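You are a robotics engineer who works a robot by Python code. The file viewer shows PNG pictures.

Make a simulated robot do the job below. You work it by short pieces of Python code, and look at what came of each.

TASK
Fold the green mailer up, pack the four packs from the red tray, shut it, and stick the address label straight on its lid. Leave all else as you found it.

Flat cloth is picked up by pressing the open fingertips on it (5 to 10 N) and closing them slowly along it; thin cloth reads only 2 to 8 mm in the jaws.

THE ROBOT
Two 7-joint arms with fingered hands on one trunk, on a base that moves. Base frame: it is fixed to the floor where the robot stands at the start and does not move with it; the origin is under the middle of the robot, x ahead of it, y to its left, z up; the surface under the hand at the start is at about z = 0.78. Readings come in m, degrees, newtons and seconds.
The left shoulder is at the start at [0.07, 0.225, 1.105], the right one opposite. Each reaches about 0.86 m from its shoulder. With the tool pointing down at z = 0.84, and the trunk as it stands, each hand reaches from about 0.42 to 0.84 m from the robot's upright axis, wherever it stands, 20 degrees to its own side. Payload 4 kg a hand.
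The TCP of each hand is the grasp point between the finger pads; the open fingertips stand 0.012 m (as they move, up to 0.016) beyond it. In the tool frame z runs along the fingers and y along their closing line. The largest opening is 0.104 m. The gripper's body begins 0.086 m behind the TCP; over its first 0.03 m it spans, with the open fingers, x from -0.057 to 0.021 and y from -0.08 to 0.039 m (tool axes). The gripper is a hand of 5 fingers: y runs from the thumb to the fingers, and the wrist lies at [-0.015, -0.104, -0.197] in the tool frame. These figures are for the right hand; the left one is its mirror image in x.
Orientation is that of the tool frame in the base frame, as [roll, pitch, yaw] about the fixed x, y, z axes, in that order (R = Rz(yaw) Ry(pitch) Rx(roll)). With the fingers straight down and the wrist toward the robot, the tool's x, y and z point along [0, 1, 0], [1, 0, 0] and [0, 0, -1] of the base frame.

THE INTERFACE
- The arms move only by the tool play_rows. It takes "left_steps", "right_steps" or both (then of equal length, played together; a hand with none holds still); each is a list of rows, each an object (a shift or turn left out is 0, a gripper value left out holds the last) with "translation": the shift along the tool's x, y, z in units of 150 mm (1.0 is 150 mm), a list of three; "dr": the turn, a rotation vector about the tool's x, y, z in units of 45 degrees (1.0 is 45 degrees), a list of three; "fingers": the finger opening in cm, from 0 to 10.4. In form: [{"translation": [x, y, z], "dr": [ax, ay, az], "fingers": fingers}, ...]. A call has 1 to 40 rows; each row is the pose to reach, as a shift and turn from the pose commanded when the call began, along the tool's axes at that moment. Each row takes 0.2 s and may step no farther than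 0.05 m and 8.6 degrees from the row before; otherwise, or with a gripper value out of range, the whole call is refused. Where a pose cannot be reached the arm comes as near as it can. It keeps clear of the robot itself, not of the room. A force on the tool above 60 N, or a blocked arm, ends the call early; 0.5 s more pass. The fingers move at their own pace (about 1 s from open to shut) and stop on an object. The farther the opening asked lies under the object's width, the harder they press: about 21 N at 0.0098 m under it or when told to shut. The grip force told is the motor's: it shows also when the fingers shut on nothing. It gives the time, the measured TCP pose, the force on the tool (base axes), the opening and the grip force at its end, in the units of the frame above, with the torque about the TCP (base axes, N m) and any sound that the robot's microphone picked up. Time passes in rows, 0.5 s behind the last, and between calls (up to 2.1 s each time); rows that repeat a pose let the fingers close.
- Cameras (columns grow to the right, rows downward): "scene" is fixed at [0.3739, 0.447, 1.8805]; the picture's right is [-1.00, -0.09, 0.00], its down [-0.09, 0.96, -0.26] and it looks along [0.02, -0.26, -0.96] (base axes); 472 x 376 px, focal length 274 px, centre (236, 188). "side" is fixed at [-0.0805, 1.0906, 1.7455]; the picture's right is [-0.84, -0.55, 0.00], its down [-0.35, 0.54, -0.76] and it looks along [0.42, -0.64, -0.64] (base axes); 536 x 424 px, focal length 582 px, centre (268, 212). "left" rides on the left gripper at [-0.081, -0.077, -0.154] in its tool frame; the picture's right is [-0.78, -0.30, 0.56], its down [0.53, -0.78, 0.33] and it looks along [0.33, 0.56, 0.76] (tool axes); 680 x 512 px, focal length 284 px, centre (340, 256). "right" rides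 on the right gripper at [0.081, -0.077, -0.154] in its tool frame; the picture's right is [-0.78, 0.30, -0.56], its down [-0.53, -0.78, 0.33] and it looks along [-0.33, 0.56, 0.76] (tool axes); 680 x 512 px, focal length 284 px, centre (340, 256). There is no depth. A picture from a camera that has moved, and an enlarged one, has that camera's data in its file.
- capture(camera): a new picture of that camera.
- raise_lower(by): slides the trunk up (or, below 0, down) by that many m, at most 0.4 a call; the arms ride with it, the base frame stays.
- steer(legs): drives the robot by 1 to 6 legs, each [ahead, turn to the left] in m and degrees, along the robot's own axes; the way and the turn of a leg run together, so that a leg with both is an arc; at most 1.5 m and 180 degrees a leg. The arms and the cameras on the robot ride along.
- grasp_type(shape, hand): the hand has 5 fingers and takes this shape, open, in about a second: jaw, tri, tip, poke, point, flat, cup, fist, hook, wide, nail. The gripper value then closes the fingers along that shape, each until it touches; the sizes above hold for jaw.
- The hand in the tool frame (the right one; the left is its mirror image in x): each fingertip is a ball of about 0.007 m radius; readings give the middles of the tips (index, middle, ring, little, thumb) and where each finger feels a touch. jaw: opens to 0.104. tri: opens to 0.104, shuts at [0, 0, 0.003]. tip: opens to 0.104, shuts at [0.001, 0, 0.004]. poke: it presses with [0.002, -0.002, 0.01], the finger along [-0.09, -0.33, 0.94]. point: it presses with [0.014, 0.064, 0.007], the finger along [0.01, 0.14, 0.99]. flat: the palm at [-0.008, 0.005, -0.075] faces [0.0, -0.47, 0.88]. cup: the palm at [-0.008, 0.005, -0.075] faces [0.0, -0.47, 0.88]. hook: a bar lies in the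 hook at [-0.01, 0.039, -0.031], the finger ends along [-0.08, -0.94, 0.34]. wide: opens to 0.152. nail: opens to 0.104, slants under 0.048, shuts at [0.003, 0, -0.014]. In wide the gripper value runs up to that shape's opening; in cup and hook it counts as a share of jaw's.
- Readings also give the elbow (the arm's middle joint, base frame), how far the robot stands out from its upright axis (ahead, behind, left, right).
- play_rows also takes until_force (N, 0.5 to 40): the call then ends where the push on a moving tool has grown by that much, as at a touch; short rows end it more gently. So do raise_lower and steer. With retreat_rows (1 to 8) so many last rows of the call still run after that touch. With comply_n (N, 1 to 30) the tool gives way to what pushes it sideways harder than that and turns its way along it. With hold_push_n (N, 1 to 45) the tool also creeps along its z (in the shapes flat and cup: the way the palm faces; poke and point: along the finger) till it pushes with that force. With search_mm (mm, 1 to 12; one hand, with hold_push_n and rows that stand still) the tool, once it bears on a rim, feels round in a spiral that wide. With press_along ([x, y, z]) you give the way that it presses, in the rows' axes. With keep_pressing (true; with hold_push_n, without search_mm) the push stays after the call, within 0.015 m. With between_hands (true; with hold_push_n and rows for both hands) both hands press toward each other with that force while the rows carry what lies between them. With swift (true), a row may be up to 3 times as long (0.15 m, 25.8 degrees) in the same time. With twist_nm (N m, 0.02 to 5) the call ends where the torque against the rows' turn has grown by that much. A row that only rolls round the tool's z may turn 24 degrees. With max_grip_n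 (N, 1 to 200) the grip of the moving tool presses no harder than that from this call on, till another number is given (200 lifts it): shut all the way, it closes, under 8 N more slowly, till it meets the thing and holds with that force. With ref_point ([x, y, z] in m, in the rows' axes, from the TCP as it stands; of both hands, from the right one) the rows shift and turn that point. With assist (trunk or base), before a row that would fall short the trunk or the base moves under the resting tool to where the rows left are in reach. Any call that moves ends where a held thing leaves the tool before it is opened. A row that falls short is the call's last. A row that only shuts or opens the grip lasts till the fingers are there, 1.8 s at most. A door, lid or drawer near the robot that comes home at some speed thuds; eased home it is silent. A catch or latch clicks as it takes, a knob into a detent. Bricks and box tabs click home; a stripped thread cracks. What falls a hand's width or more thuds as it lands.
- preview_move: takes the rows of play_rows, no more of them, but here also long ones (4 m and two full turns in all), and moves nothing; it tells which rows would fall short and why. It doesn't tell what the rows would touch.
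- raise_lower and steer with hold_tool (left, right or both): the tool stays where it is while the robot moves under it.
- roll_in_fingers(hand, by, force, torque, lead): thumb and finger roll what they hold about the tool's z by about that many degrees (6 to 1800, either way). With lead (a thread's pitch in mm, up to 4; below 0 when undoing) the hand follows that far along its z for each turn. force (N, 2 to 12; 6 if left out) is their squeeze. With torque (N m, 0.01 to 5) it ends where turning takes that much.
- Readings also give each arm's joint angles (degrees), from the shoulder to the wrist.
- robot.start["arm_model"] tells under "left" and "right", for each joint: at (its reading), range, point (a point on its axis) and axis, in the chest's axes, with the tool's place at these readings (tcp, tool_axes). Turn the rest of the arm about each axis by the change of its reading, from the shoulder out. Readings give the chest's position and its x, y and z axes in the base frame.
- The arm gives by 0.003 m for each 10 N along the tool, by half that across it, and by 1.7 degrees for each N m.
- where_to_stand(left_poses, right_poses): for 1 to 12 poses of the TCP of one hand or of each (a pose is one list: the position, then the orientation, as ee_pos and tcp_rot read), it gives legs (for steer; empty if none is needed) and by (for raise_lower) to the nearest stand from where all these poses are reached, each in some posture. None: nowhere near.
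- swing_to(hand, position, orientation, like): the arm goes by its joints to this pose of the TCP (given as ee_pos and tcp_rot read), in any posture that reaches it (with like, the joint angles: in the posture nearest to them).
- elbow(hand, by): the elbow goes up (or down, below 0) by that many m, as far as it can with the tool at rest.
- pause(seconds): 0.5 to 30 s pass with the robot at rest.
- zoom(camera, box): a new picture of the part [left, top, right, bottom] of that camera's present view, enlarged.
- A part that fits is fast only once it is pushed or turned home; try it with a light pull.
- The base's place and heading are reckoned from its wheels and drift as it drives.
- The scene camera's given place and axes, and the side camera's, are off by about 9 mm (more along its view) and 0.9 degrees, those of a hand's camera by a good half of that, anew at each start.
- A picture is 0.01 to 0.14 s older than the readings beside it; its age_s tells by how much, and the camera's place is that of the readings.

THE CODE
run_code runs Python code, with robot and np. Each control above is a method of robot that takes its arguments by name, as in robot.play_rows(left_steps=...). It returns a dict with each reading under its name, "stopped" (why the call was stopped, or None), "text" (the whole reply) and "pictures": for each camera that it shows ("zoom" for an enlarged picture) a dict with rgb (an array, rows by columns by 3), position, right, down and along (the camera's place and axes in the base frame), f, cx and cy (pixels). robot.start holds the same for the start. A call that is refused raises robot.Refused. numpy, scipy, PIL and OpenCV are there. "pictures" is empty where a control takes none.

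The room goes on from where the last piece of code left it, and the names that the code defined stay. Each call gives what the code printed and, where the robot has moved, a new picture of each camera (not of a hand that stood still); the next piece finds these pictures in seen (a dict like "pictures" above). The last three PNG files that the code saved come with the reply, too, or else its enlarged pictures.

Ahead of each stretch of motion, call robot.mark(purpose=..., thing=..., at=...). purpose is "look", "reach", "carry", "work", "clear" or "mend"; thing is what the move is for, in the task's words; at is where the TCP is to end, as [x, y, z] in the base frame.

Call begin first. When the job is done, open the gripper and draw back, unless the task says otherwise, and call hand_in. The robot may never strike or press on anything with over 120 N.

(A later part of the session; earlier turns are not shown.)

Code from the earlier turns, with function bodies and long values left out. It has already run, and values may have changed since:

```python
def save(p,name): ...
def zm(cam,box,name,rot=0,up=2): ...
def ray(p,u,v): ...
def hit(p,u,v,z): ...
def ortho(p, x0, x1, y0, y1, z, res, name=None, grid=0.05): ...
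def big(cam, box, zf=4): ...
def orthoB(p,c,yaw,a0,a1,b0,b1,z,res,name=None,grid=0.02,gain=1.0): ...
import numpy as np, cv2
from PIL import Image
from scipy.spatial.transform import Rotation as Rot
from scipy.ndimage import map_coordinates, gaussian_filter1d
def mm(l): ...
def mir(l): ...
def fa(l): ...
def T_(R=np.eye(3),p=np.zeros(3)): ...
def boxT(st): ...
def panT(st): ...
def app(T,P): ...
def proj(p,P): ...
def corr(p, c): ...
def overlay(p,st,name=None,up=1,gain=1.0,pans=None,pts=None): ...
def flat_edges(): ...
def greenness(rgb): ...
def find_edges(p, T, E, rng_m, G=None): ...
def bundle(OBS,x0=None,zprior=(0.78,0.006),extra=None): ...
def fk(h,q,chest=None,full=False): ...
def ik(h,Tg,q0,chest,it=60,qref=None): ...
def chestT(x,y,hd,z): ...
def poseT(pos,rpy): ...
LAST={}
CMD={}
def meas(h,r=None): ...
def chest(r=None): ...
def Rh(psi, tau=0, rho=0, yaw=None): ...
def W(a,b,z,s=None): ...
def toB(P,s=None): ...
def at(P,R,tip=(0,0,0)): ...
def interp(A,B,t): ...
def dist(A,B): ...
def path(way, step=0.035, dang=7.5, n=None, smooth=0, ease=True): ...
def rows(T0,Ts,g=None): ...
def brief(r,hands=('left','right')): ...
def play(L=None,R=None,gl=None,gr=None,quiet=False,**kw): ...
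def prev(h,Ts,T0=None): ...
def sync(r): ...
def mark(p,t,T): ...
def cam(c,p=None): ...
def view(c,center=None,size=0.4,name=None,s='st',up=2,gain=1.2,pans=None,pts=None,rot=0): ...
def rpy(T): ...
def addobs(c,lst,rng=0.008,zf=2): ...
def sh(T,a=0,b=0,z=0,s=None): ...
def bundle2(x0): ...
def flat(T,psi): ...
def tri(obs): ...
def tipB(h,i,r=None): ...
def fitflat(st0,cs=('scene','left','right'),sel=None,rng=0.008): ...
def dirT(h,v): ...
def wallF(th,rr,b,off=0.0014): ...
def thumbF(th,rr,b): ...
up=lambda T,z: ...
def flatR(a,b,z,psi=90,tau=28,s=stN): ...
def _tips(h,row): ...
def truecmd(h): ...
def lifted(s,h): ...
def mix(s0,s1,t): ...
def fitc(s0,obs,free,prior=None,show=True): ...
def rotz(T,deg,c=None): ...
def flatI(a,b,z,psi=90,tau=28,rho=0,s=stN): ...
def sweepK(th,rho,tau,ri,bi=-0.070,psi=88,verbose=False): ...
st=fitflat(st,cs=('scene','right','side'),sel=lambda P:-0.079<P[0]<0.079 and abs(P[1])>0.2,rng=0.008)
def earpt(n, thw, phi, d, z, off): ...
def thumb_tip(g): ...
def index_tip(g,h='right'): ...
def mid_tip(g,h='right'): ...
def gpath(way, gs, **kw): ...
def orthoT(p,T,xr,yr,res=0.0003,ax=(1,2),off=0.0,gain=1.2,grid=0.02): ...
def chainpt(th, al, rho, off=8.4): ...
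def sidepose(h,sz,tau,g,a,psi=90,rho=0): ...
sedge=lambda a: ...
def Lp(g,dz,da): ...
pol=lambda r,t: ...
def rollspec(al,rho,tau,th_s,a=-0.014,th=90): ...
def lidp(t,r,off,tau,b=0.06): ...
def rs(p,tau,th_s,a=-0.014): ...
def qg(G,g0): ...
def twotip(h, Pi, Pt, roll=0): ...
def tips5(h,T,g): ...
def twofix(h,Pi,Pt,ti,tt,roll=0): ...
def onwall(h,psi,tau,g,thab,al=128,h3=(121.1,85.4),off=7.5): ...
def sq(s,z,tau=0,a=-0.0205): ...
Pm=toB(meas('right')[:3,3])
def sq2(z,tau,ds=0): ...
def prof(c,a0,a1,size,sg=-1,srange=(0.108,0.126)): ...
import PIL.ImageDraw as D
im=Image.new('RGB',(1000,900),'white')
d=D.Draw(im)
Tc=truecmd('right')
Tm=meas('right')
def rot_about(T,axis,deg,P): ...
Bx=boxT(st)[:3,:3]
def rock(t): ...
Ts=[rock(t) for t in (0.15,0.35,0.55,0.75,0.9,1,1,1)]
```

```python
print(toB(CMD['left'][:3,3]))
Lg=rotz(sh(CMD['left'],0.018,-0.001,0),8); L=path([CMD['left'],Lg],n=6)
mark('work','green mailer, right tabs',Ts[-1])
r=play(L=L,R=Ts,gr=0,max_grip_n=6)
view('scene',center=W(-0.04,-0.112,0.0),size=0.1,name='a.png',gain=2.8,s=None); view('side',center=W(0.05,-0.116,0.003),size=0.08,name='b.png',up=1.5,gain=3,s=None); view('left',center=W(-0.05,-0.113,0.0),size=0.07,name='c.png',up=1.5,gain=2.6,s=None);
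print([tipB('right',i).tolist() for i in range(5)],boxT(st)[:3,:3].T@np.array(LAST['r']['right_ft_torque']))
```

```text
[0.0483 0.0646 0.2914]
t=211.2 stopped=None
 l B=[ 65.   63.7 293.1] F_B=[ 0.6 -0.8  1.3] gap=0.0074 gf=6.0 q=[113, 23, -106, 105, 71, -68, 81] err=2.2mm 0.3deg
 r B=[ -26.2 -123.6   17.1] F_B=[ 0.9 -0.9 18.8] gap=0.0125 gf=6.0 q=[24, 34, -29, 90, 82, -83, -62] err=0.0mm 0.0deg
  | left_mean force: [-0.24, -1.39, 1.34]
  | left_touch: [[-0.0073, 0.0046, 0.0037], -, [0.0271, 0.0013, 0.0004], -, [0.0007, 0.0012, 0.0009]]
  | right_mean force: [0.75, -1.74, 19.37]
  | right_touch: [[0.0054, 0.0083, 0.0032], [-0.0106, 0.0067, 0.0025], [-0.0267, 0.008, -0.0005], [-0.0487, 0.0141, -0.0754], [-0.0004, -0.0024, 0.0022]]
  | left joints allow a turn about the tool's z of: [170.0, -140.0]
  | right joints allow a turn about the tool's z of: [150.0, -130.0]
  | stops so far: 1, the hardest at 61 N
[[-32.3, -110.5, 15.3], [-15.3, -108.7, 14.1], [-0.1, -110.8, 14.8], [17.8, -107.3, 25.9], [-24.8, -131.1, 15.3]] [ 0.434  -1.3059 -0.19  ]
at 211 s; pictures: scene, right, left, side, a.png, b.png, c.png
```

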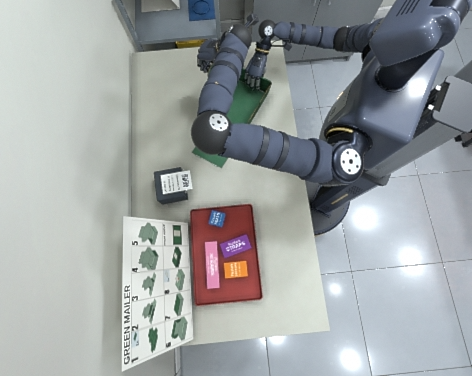

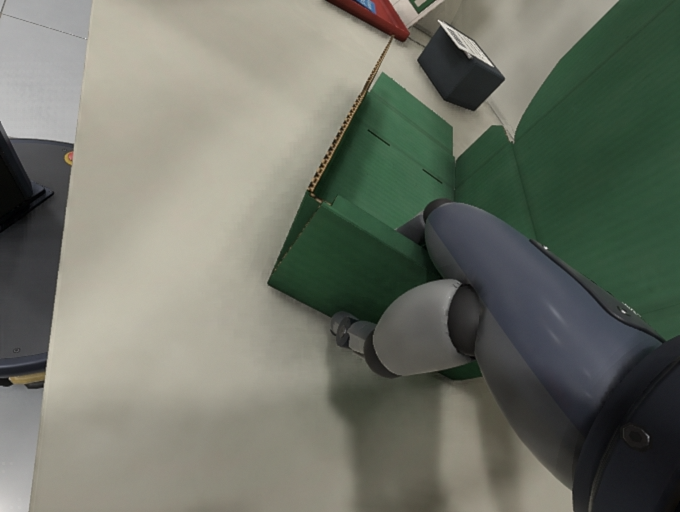

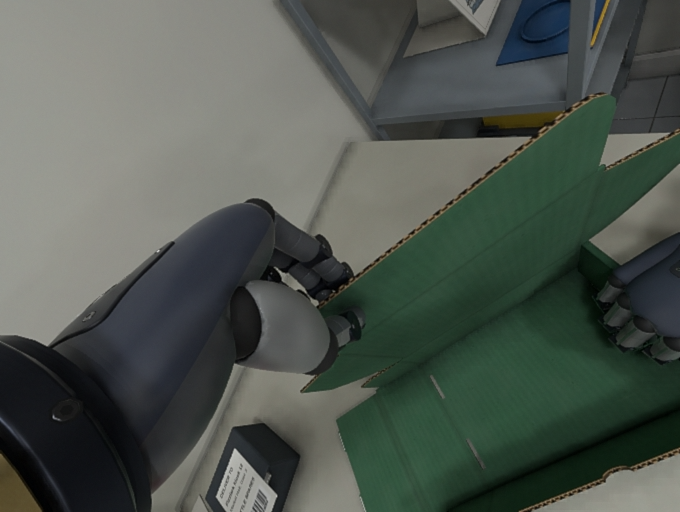

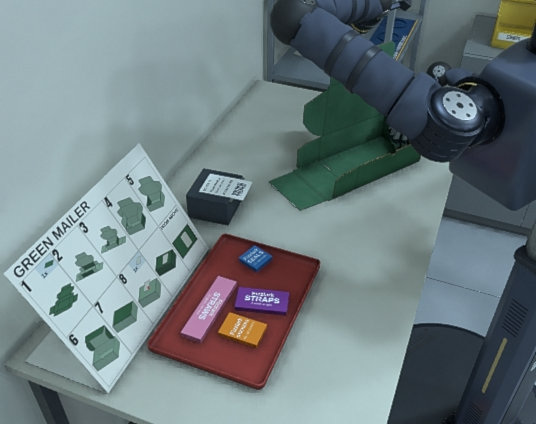

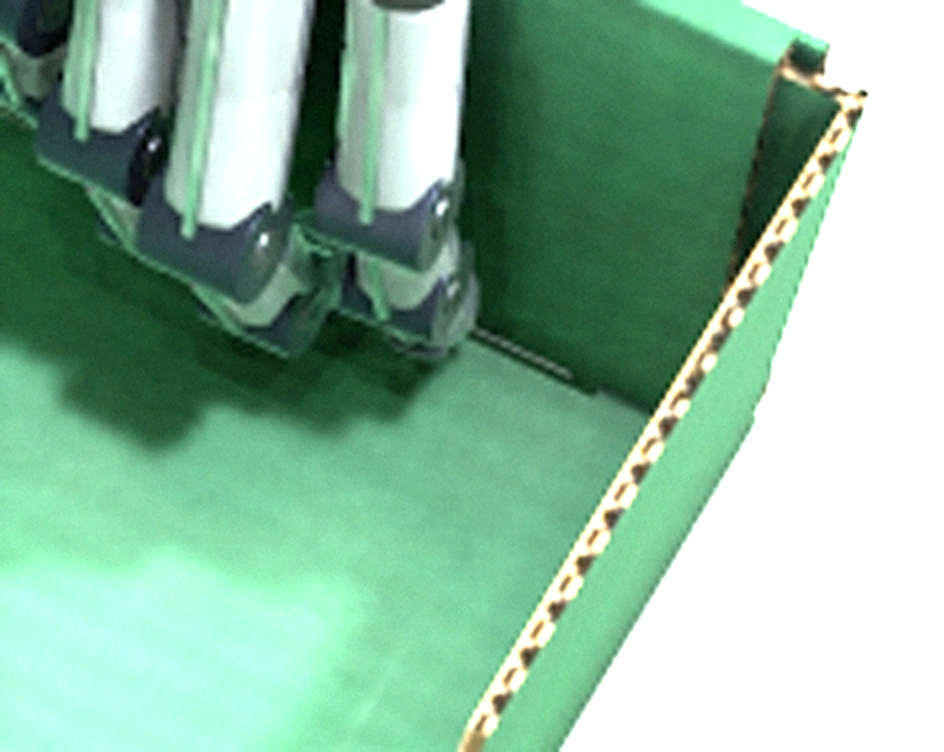

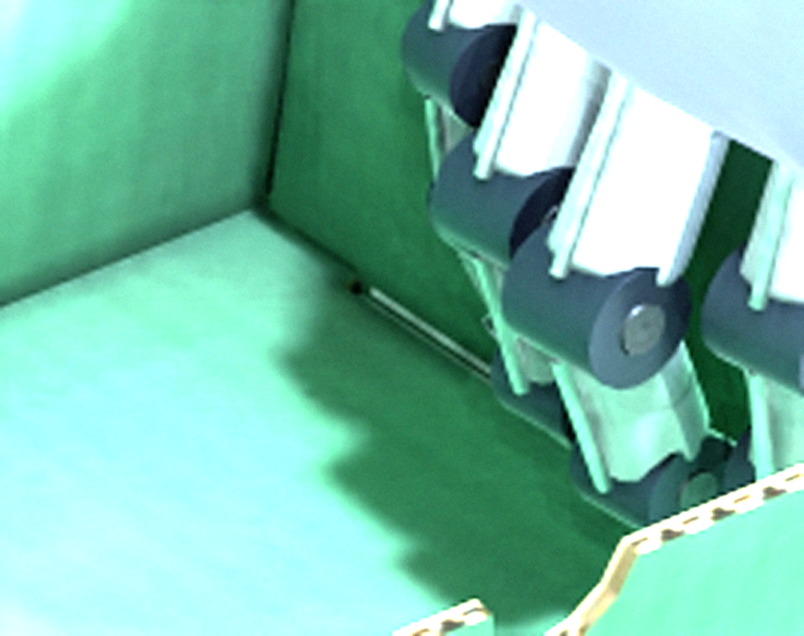

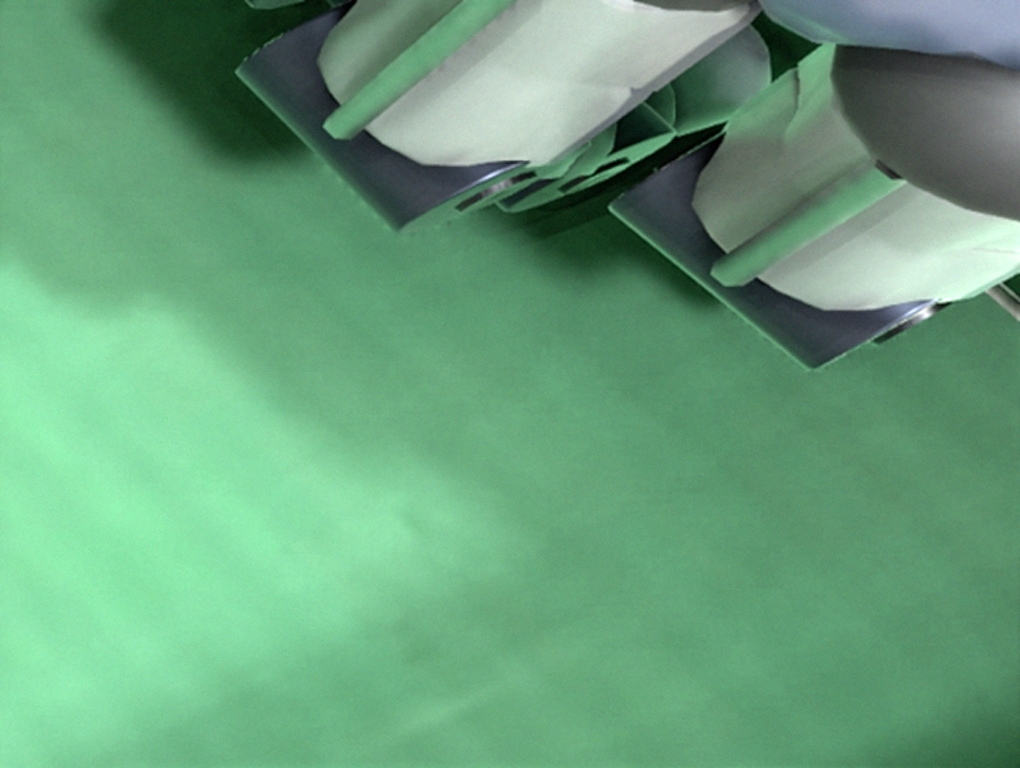

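```python
Tc=Ts[-1]; CMD['right']=Tc
P=app(Tc,[-0.0487,0.014,-0.075])
Ts=[up(rot_about(Tc,Bx[:,1],7*t,P),-0.010*t) for t in (0.25,0.5,0.75,1,1,1)]
mark('work','green mailer, right tabs',Ts[-1])
r=play(R=Ts); CMD['right']=Ts[-1]
view('scene',center=W(-0.04,-0.112,0.0),size=0.1,name='a.png',gain=2.8,s=None); view('side',center=W(0.05,-0.116,0.003),size=0.08,name='b.png',up=1.5,gain=3,s=None)
view('right',center=W(-0.078,-0.118,0.08),size=0.04,name='c.png',s=None,up=1.5,gain=2.0)
print([tipB('right',i).tolist() for i in range(5)],boxT(st)[:3,:3].T@np.array(LAST['r']['right_ft_torque']))
```

```text
!! off right 0.017389544440221866 4.658494196002759
t=212.5 stopped=None
 l B=[ 64.6  63.5 293.2] F_B=[ 0.5 -0.8  0.4] gap=0.0079 gf=5.7 q=[113, 24, -107, 105, 71, -68, 81] err=2.5mm 0.4deg
 r B=[ -32.3 -120.3   19.3] F_B=[ 1.6  2.7 28. ] gap=0.0126 gf=5.8 q=[27, 33, -31, 87, 84, -88, -60] err=0.0mm 0.0deg
  | left_mean force: [-0.57, -1.87, 1.21]
  | left_touch: [[-0.0068, 0.0049, 0.0039], -, [0.0268, 0.0009, 0.0024], -, [-0.0008, 0.0008, 0.0018]]
  | right_mean force: [1.99, 0.74, 29.16]
  | right_touch: [[0.0059, 0.0062, 0.0028], -, -, -, [-0.0026, -0.0053, 0.0038]]
  | right joints allow a turn about the tool's z of: [130.0, -120.0]
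  | stops so far: 1, the hardest at 61 N
[[-38.1, -109.5, 18.8], [-23.3, -106.5, 15.3], [-6.9, -107.1, 14.5], [13.4, -102.2, 23.9], [-31.1, -131.1, 15.8]] [-0.2955 -1.8573  0.34  ]
at 213 s; pictures: scene, right, side, a.png, b.png, c.png
```

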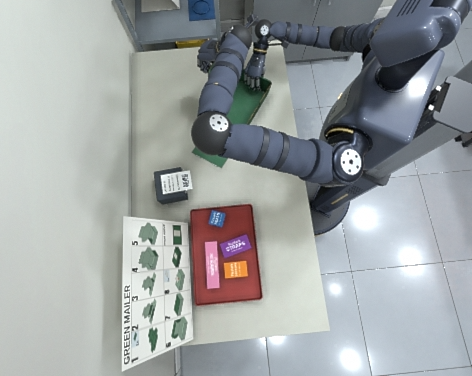

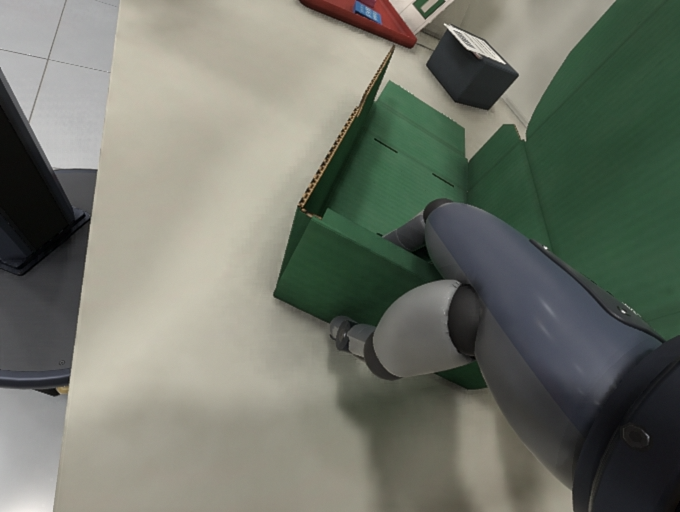

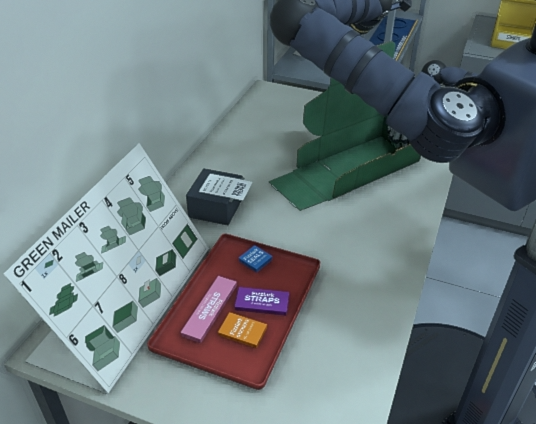

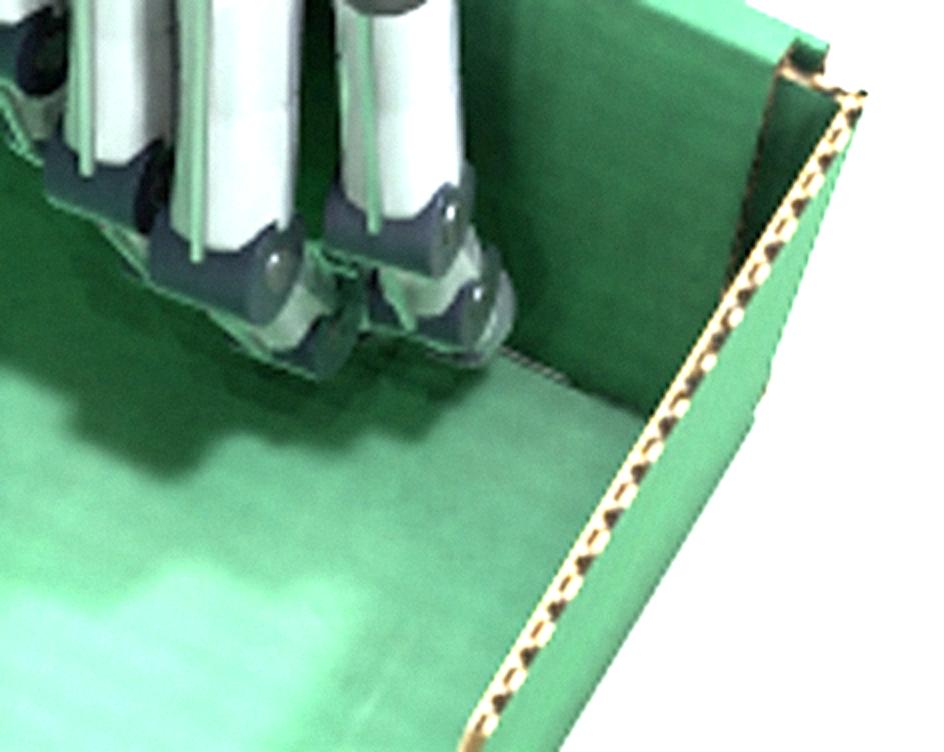

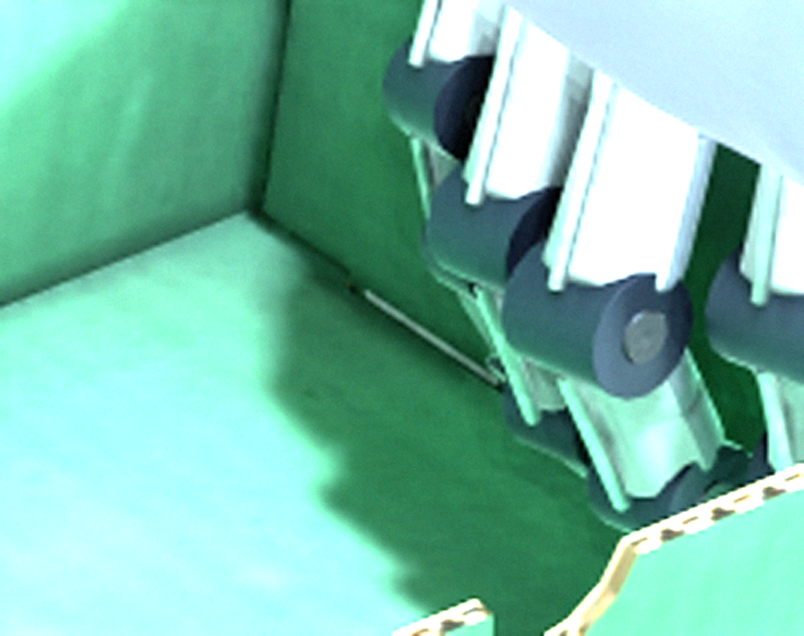

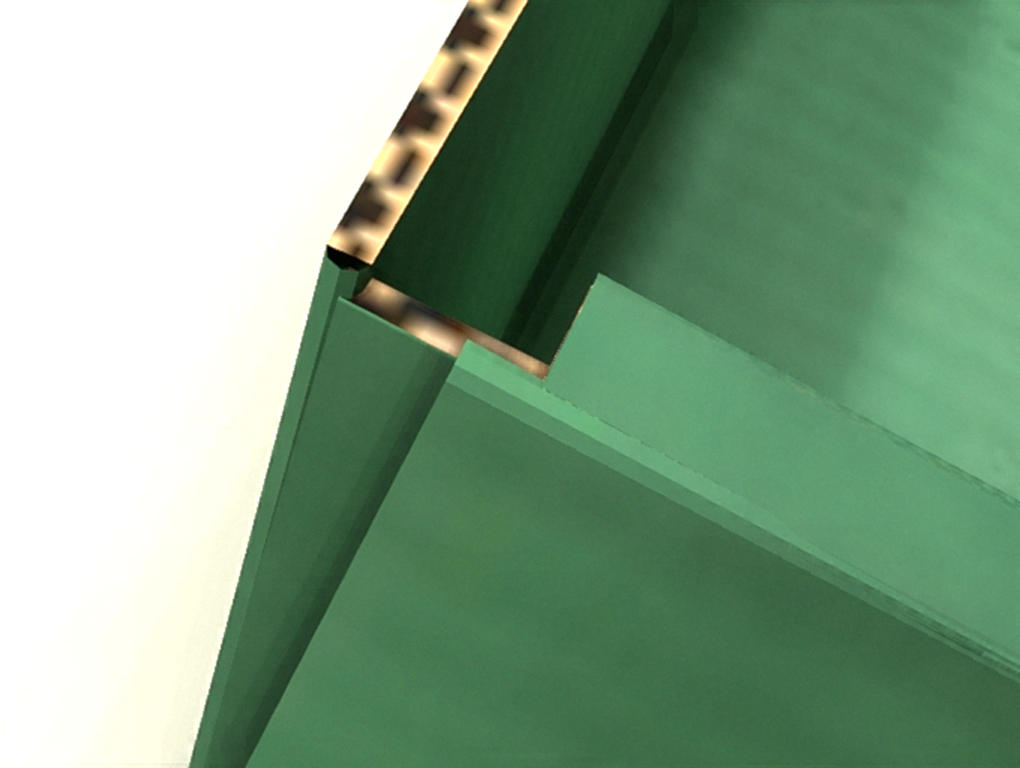

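```python
def profs(L):
    im=Image.new('RGB',(1000,220*len(L)+20),'white'); d=D.Draw(im); out=[]
    for k,(c,a0,a1,sz) in enumerate(L):
        s,I,tn,q=prof(c,a0,a1,sz); y0=220*(k+1); out.append(q)
        for j,col in enumerate(('red','green','blue')): d.line([((v-108)*54+10,y0-i*200/I.max()) for v,i in zip(s,I[:,j])],fill=col)
        for v in range(108,127): d.line([((v-108)*54+10,y0),((v-108)*54+10,y0-200)],fill=(220,220,220)); d.text(((v-108)*54+12,y0),str(v),fill='black')
        d.text((800,y0-190),'%s a=%.3f tan=%.2f'%(c,a0,tn),fill='black')
    im.save('a.png'); return out
qs=profs([('left',0.046,0.054,0.05),('scene',-0.052,-0.046,0.08),('side',0.046,0.054,0.08),('scene',0.046,0.054,0.08)])
overlay(qs[0],None,'b.png',up=1.5,gain=3.0)
view('left',center=W(0.07,-0.118,0.08),size=0.06,name='c.png',up=1.5,gain=2.2,s=None);
```

```text
at 213 s; pictures: a.png, b.png, c.png
```

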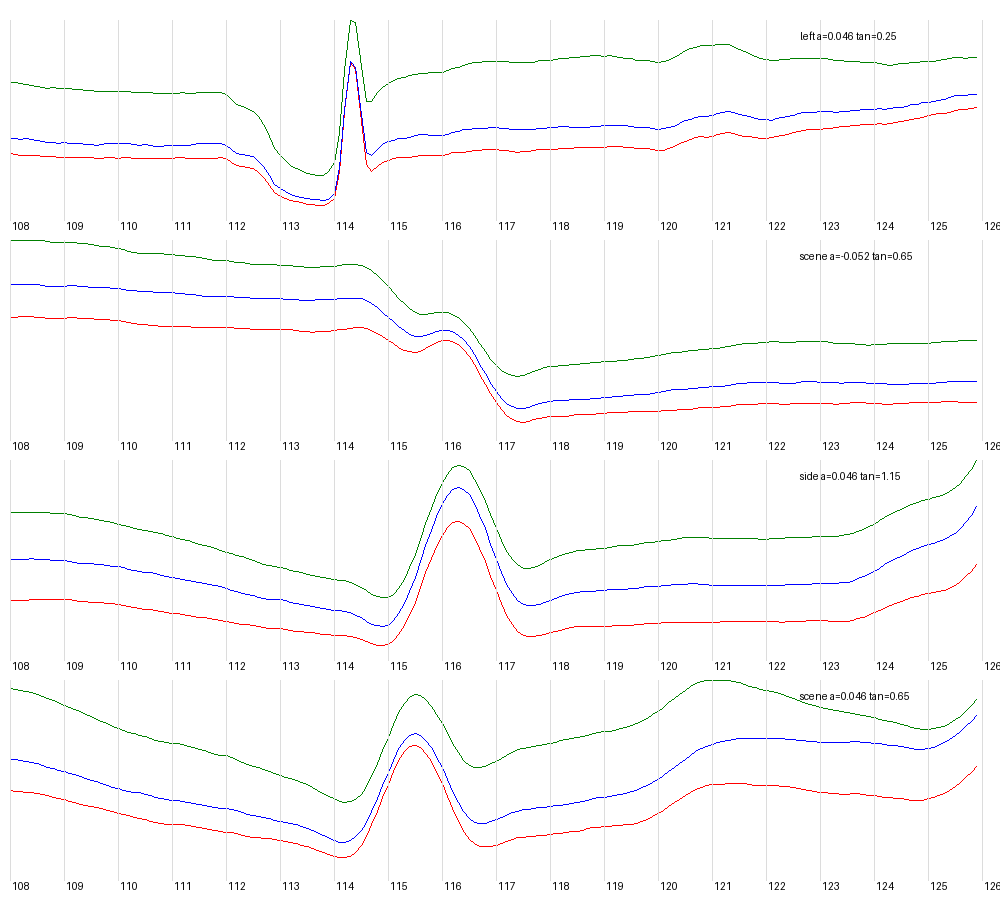

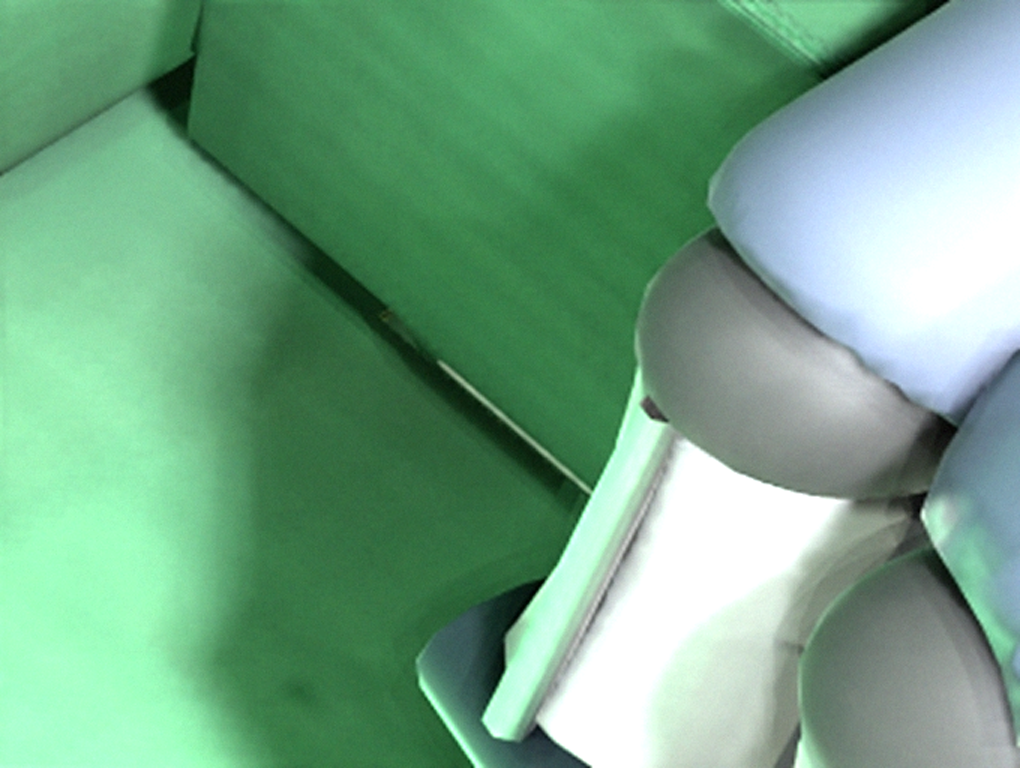

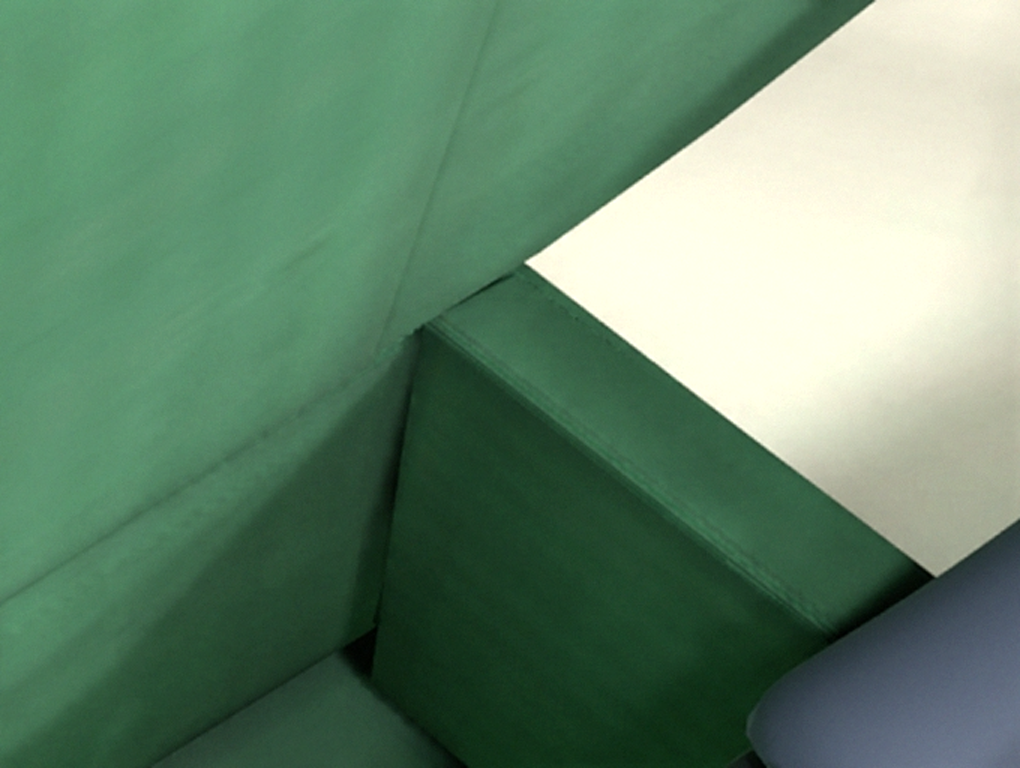

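```python
Tc=CMD['right']; Pt=meas('right')[:3,3]
Ts=[rot_about(Tc,Bx[:,0],-4.5*t,Pt) for t in (0.25,0.5,0.75,1,1,1)]
print(np.degrees(Rot.from_matrix(Rh(90).T@Ts[-1][:3,:3]).as_rotvec()),toB(Ts[-1][:3,3]))
mark('work','green mailer, right tabs',Ts[-1])
r=play(R=Ts,gr=0,max_grip_n=14); CMD['right']=Ts[-1]
qs=profs([('left',0.046,0.054,0.05),('scene',-0.052,-0.046,0.08),('side',0.046,0.054,0.08),('scene',0.046,0.054,0.08)])
view('scene',center=W(-0.04,-0.112,0.0),size=0.1,name='b.png',gain=2.8,s=None)
view('right',center=W(-0.078,-0.118,0.08),size=0.04,name='c.png',s=None,up=1.5,gain=2.0)
print([tipB('right',i).tolist() for i in range(5)],boxT(st)[:3,:3].T@np.array(LAST['r']['right_ft_torque']))
```

```text
[ 0.2719 17.1706 -0.2192] [-0.0382 -0.1253  0.0037]
t=213.8 stopped=None
 l B=[ 64.7  63.6 292.9] F_B=[-0.4 -1.6  1.2] gap=0.0079 gf=5.6 q=[113, 24, -106, 105, 71, -68, 81] err=2.2mm 0.4deg
 r B=[ -31.7 -120.4   18.8] F_B=[ 4.4  4.4 24.3] gap=0.0115 gf=14.2 q=[28, 33, -33, 88, 80, -89, -56] err=0.0mm 0.0deg
  | left_mean force: [-0.33, -1.84, 1.5]
  | left_touch: [[-0.0069, 0.0054, 0.0041], -, [0.0283, 0.002, 0.0008], -, [-0.0009, 0.0023, 0.0005]]
  | right_mean force: [5.45, 2.5, 26.09]
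  | right_touch: [[0.0067, 0.0058, 0.0028], [-0.0112, 0.0059, 0.0024], [-0.0281, 0.0062, -0.0003], -, [-0.0022, -0.0027, 0.0022]]
  | right joints allow a turn about the tool's z of: [130.0, -130.0]
  | stops so far: 1, the hardest at 61 N
[[-38.0, -109.2, 17.4], [-21.5, -109.5, 14.4], [-4.6, -108.6, 12.0], [14.1, -102.3, 21.3], [-30.4, -128.9, 16.1]] [-0.207  -1.4138  0.35  ]
at 214 s; pictures: scene, right, side, a.png, b.png, c.png
```

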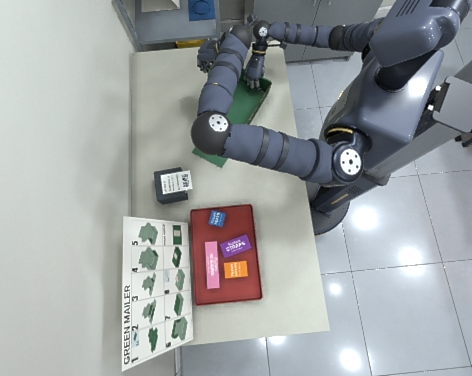

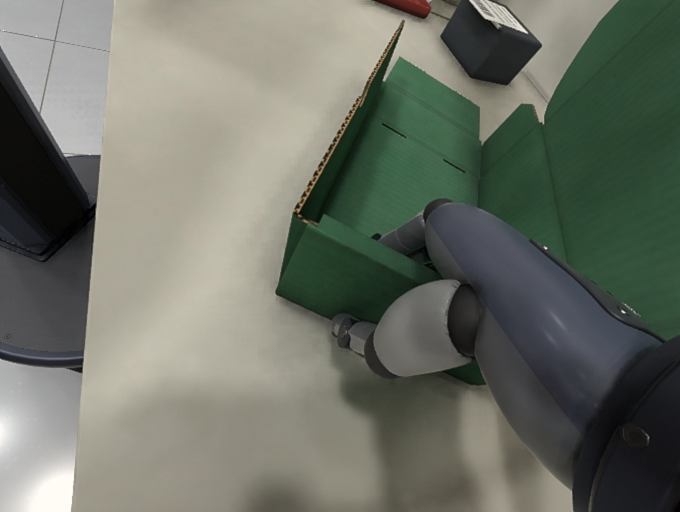

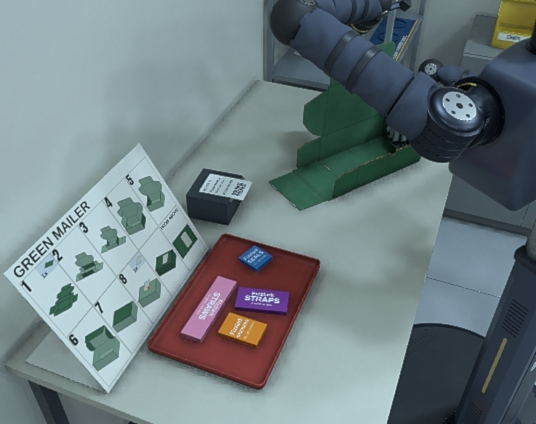

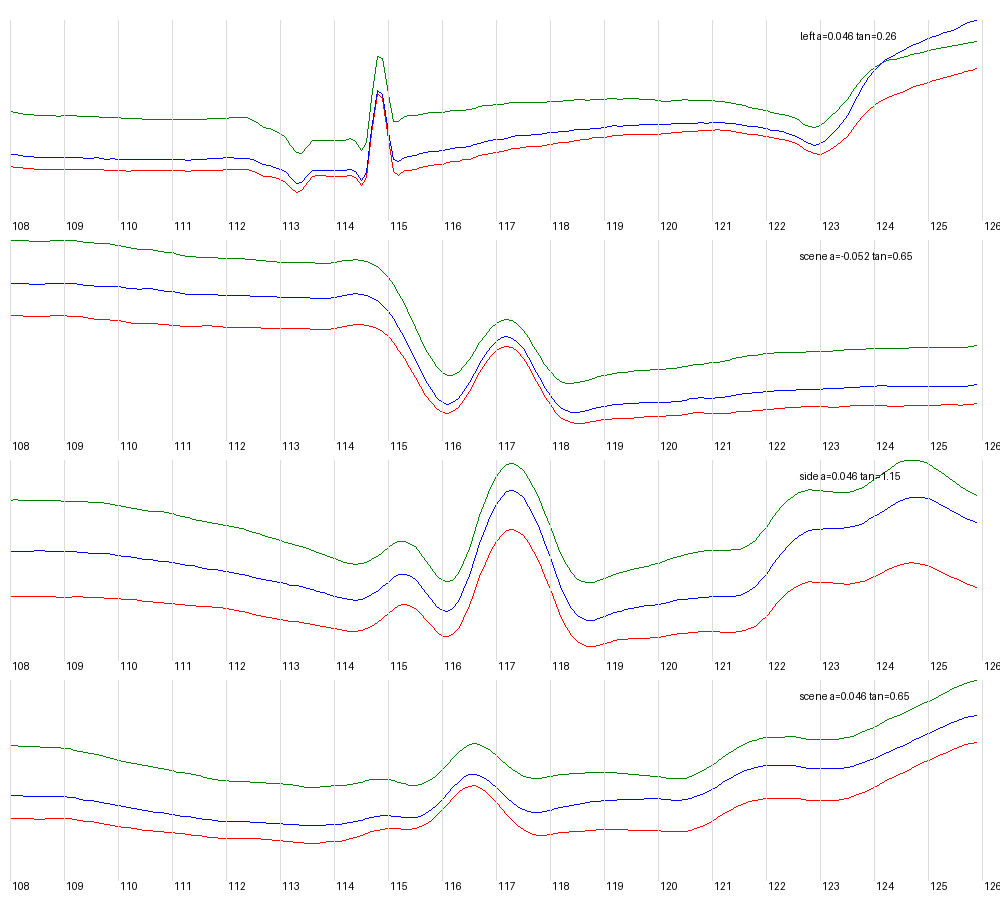

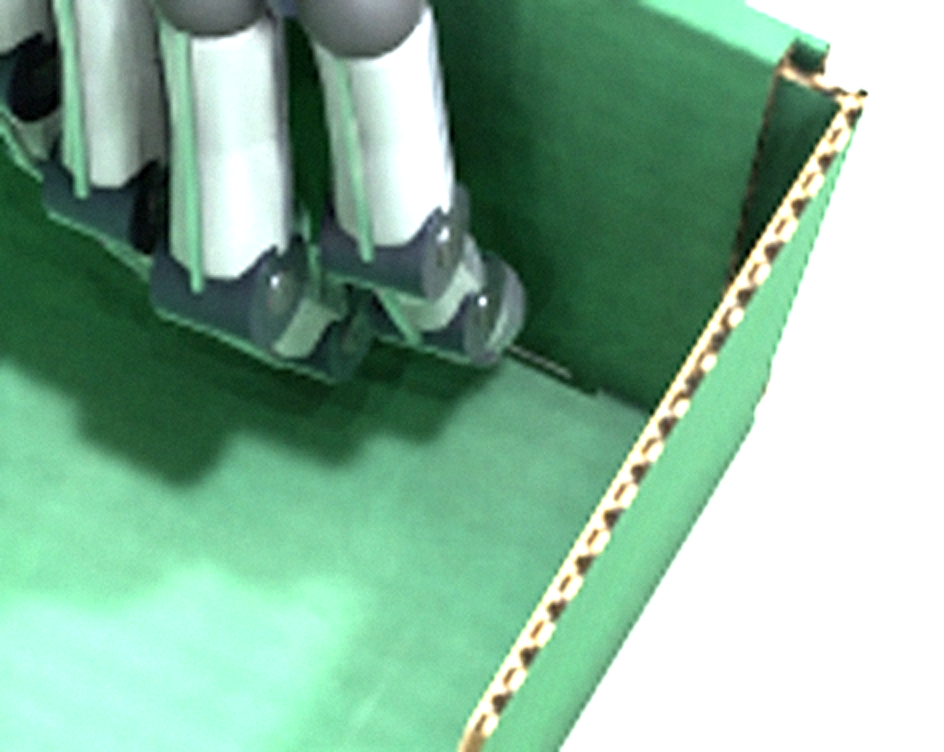

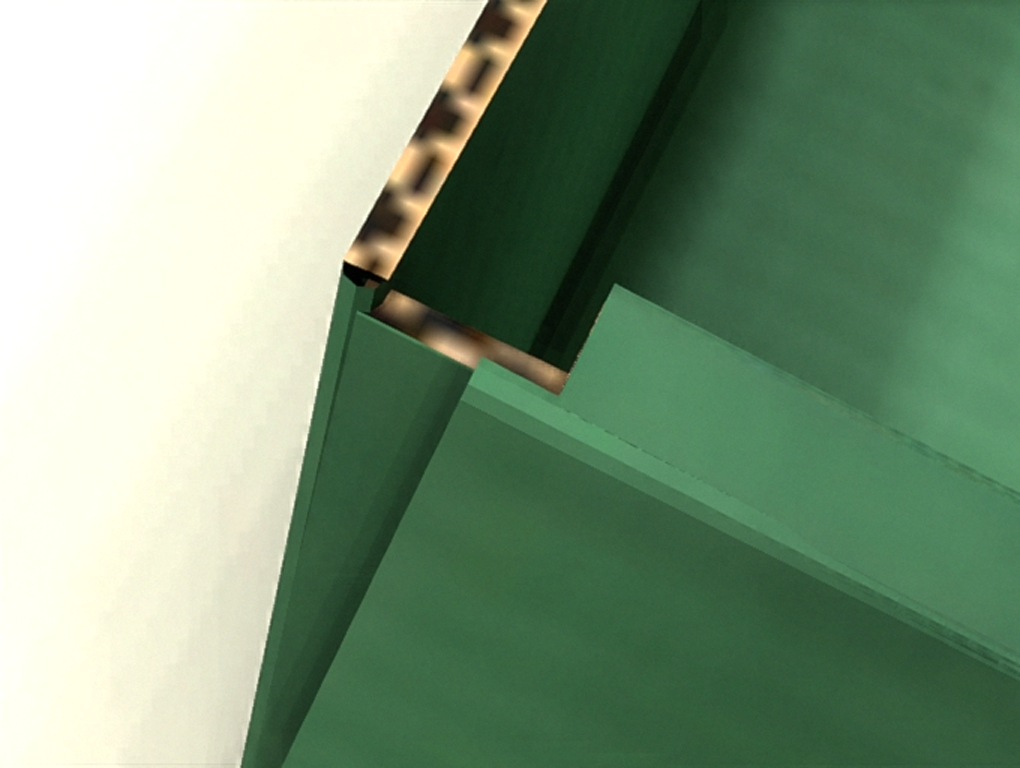

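```python
qa=view('left',center=W(0.07,-0.118,0.08),size=0.06,name='a.png',up=1.5,gain=2.2,s=None)
Lg=sh(CMD['left'],0.008,0,0.002)
mark('clear','green mailer, lid',Lg)
r=play(L=path([CMD['left'],Lg],n=3),gl=[4,7,7],max_grip_n=200)
qb=view('left',center=W(0.07,-0.118,0.08),size=0.06,name='b.png',up=1.5,gain=2.2,s=None)
view('side',center=W(0.05,0.1,0.12),size=0.45,name='c.png',up=1.5,gain=1.4,s=dict(st,K=90,lid=0));
```

```text
t=215.5 stopped=None
 l B=[ 73.5  63.8 294.1] F_B=[ 0.4 -0.5 -0.3] gap=0.0716 gf=0.0 q=[113, 23, -106, 103, 71, -68, 79] err=1.1mm 0.3deg
 r B=[ -31.9 -121.    18.4] F_B=[ 3.8  2.3 24.9] gap=0.0115 gf=14.2 q=[29, 33, -33, 88, 80, -89, -56] err=16.5mm 3.1deg
  | right_touch: [[0.0063, 0.0063, 0.0028], [-0.0102, 0.0061, 0.0033], [-0.0305, 0.0078, 0.006], -, [-0.0019, -0.0037, 0.0006]]
  | left joints allow a turn about the tool's z of: [160.0, -140.0]
  | stops so far: 1, the hardest at 61 N
at 216 s; pictures: scene, left, side, a.png, b.png, c.png
```

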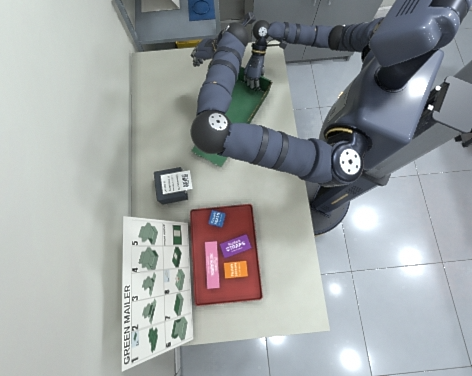

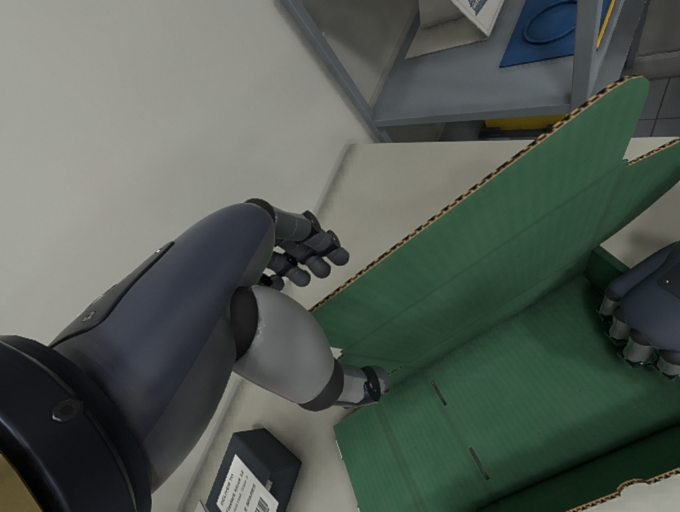

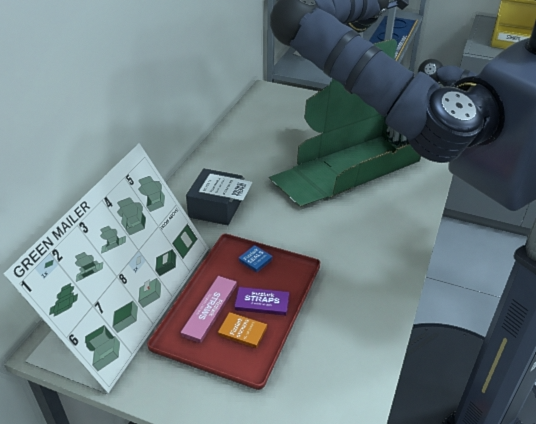

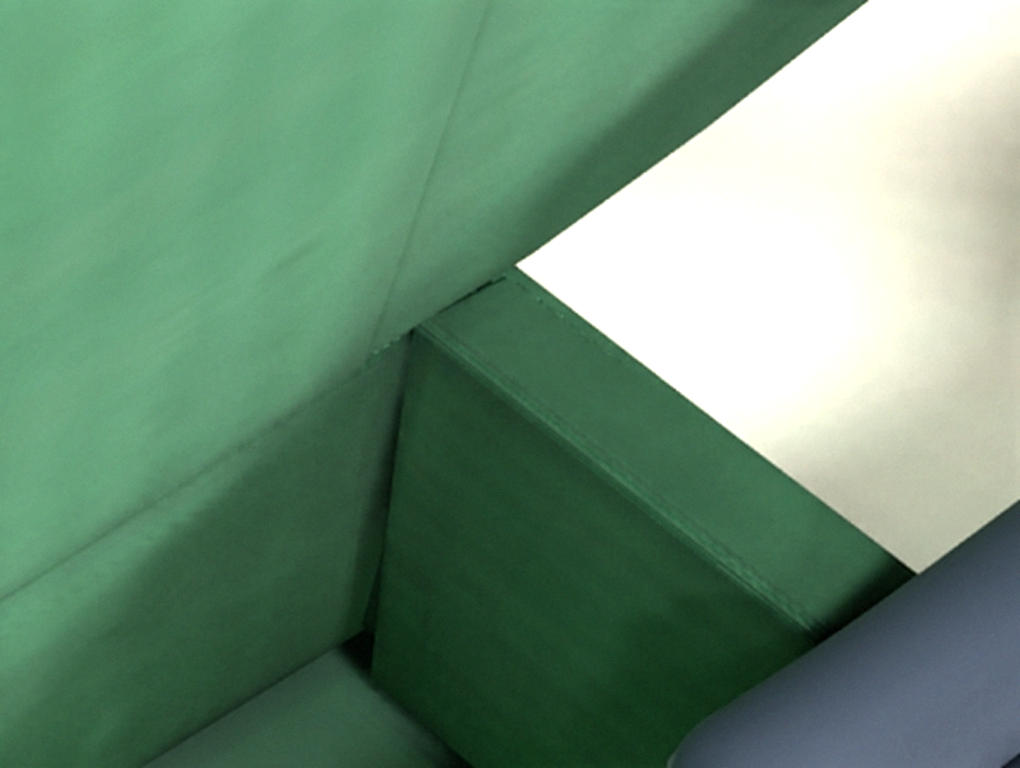

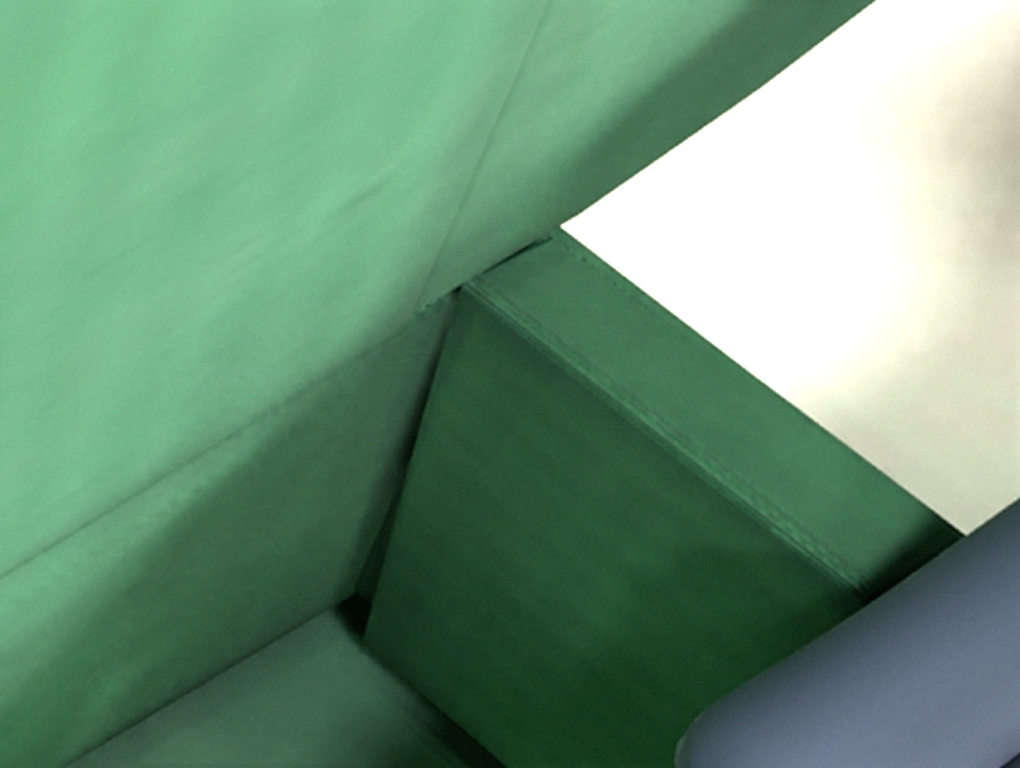

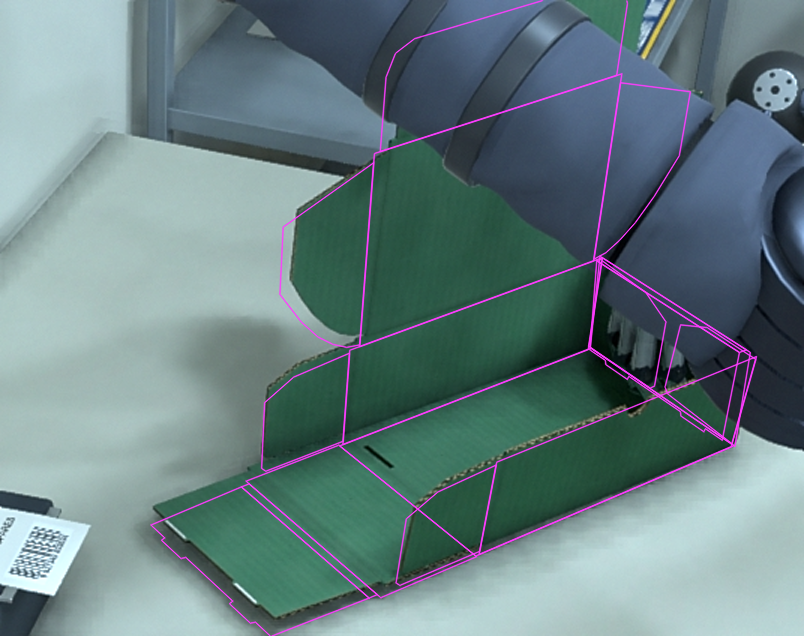

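```python
T0=CMD['left']
LW=[T0,up(sh(T0,-0.004,0,0),0.042),at(W(-0.01,0.04,0.335),Rh(-3,3)),at(W(-0.115,-0.04,0.19),Rh(0,10)),at(W(-0.128,-0.082,0.085),Rh(0,14)),at(W(-0.116,-0.084,0.071),Rh(0,14))]
L1=path(LW,smooth=1,step=0.04); g1=list(np.interp(range(len(L1)),[0,3,7],[7,7,1.0]))
L2=path([L1[-1],at(W(-0.097,-0.084,0.071),Rh(0,14))],n=5)
print(prev('left',L1+L2)[:400])
for T,g in zip(L1,g1): t=tips5('left',T,g); print(t[0],t[2],t[4],np.round(toB(app(T,[-0.081,-0.077,-0.154]))*1000))
print(tips5('left',L2[-1],1.0), toB(cam('right')['position']))
```

```text
every row is in reach
left fingertips at the last pose, as now bent (base frame): [[0.344, -0.278, 0.857], [0.35, -0.263, 0.857], [0.357, -0.247, 0.861], [0.36, -0.233, 0.874], [0.27, -0.24, 0.838]]
[114, 53, 312] [118, 87, 316] [29, 68, 311] [-15. -10. 468.]
[87, 47, 333] [90, 80, 337] [2, 60, 331] [-42. -18. 487.]
[50, 36, 332] [52, 69, 336] [-35, 47, 328] [-81. -31. 484.]
[21, 21, 310] [24, 54, 315] [-63, 31, 305] [-112.  -48.  459.]
[-11, 5, 285] [-9, 39, 290] [-81, 14, 279] [-139.  -65.  432.]
[-40, -10, 256] [-38, 23, 260] [-94, -3, 250] [-163.  -82.  400.]
[-68, -26, 226] [-67, 7, 231] [-108, -19, 221] [-187.  -99.  369.]
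[-91, -42, 193] [-91, -8, 197] [-116, -35, 190] [-206. -116.  334.]
[-106, -57, 161] [-106, -24, 165] [-131, -51, 157] [-224. -132.  298.]
[-110, -72, 124] [-110, -39, 129] [-135, -66, 120] [-231. -147.  259.]
[-112, -86, 88] [-112, -53, 92] [-137, -80, 83] [-236. -161.  220.]
[-103, -90, 70] [-103, -57, 75] [-128, -84, 65] [-228. -165.  202.]
[[-84, -90, 70], [-84, -73, 70], [-84, -57, 75], [-87, -41, 87], [-109, -84, 65]] [-0.0762 -0.1978  0.1844]
at 216 s; pictures: scene, side
```

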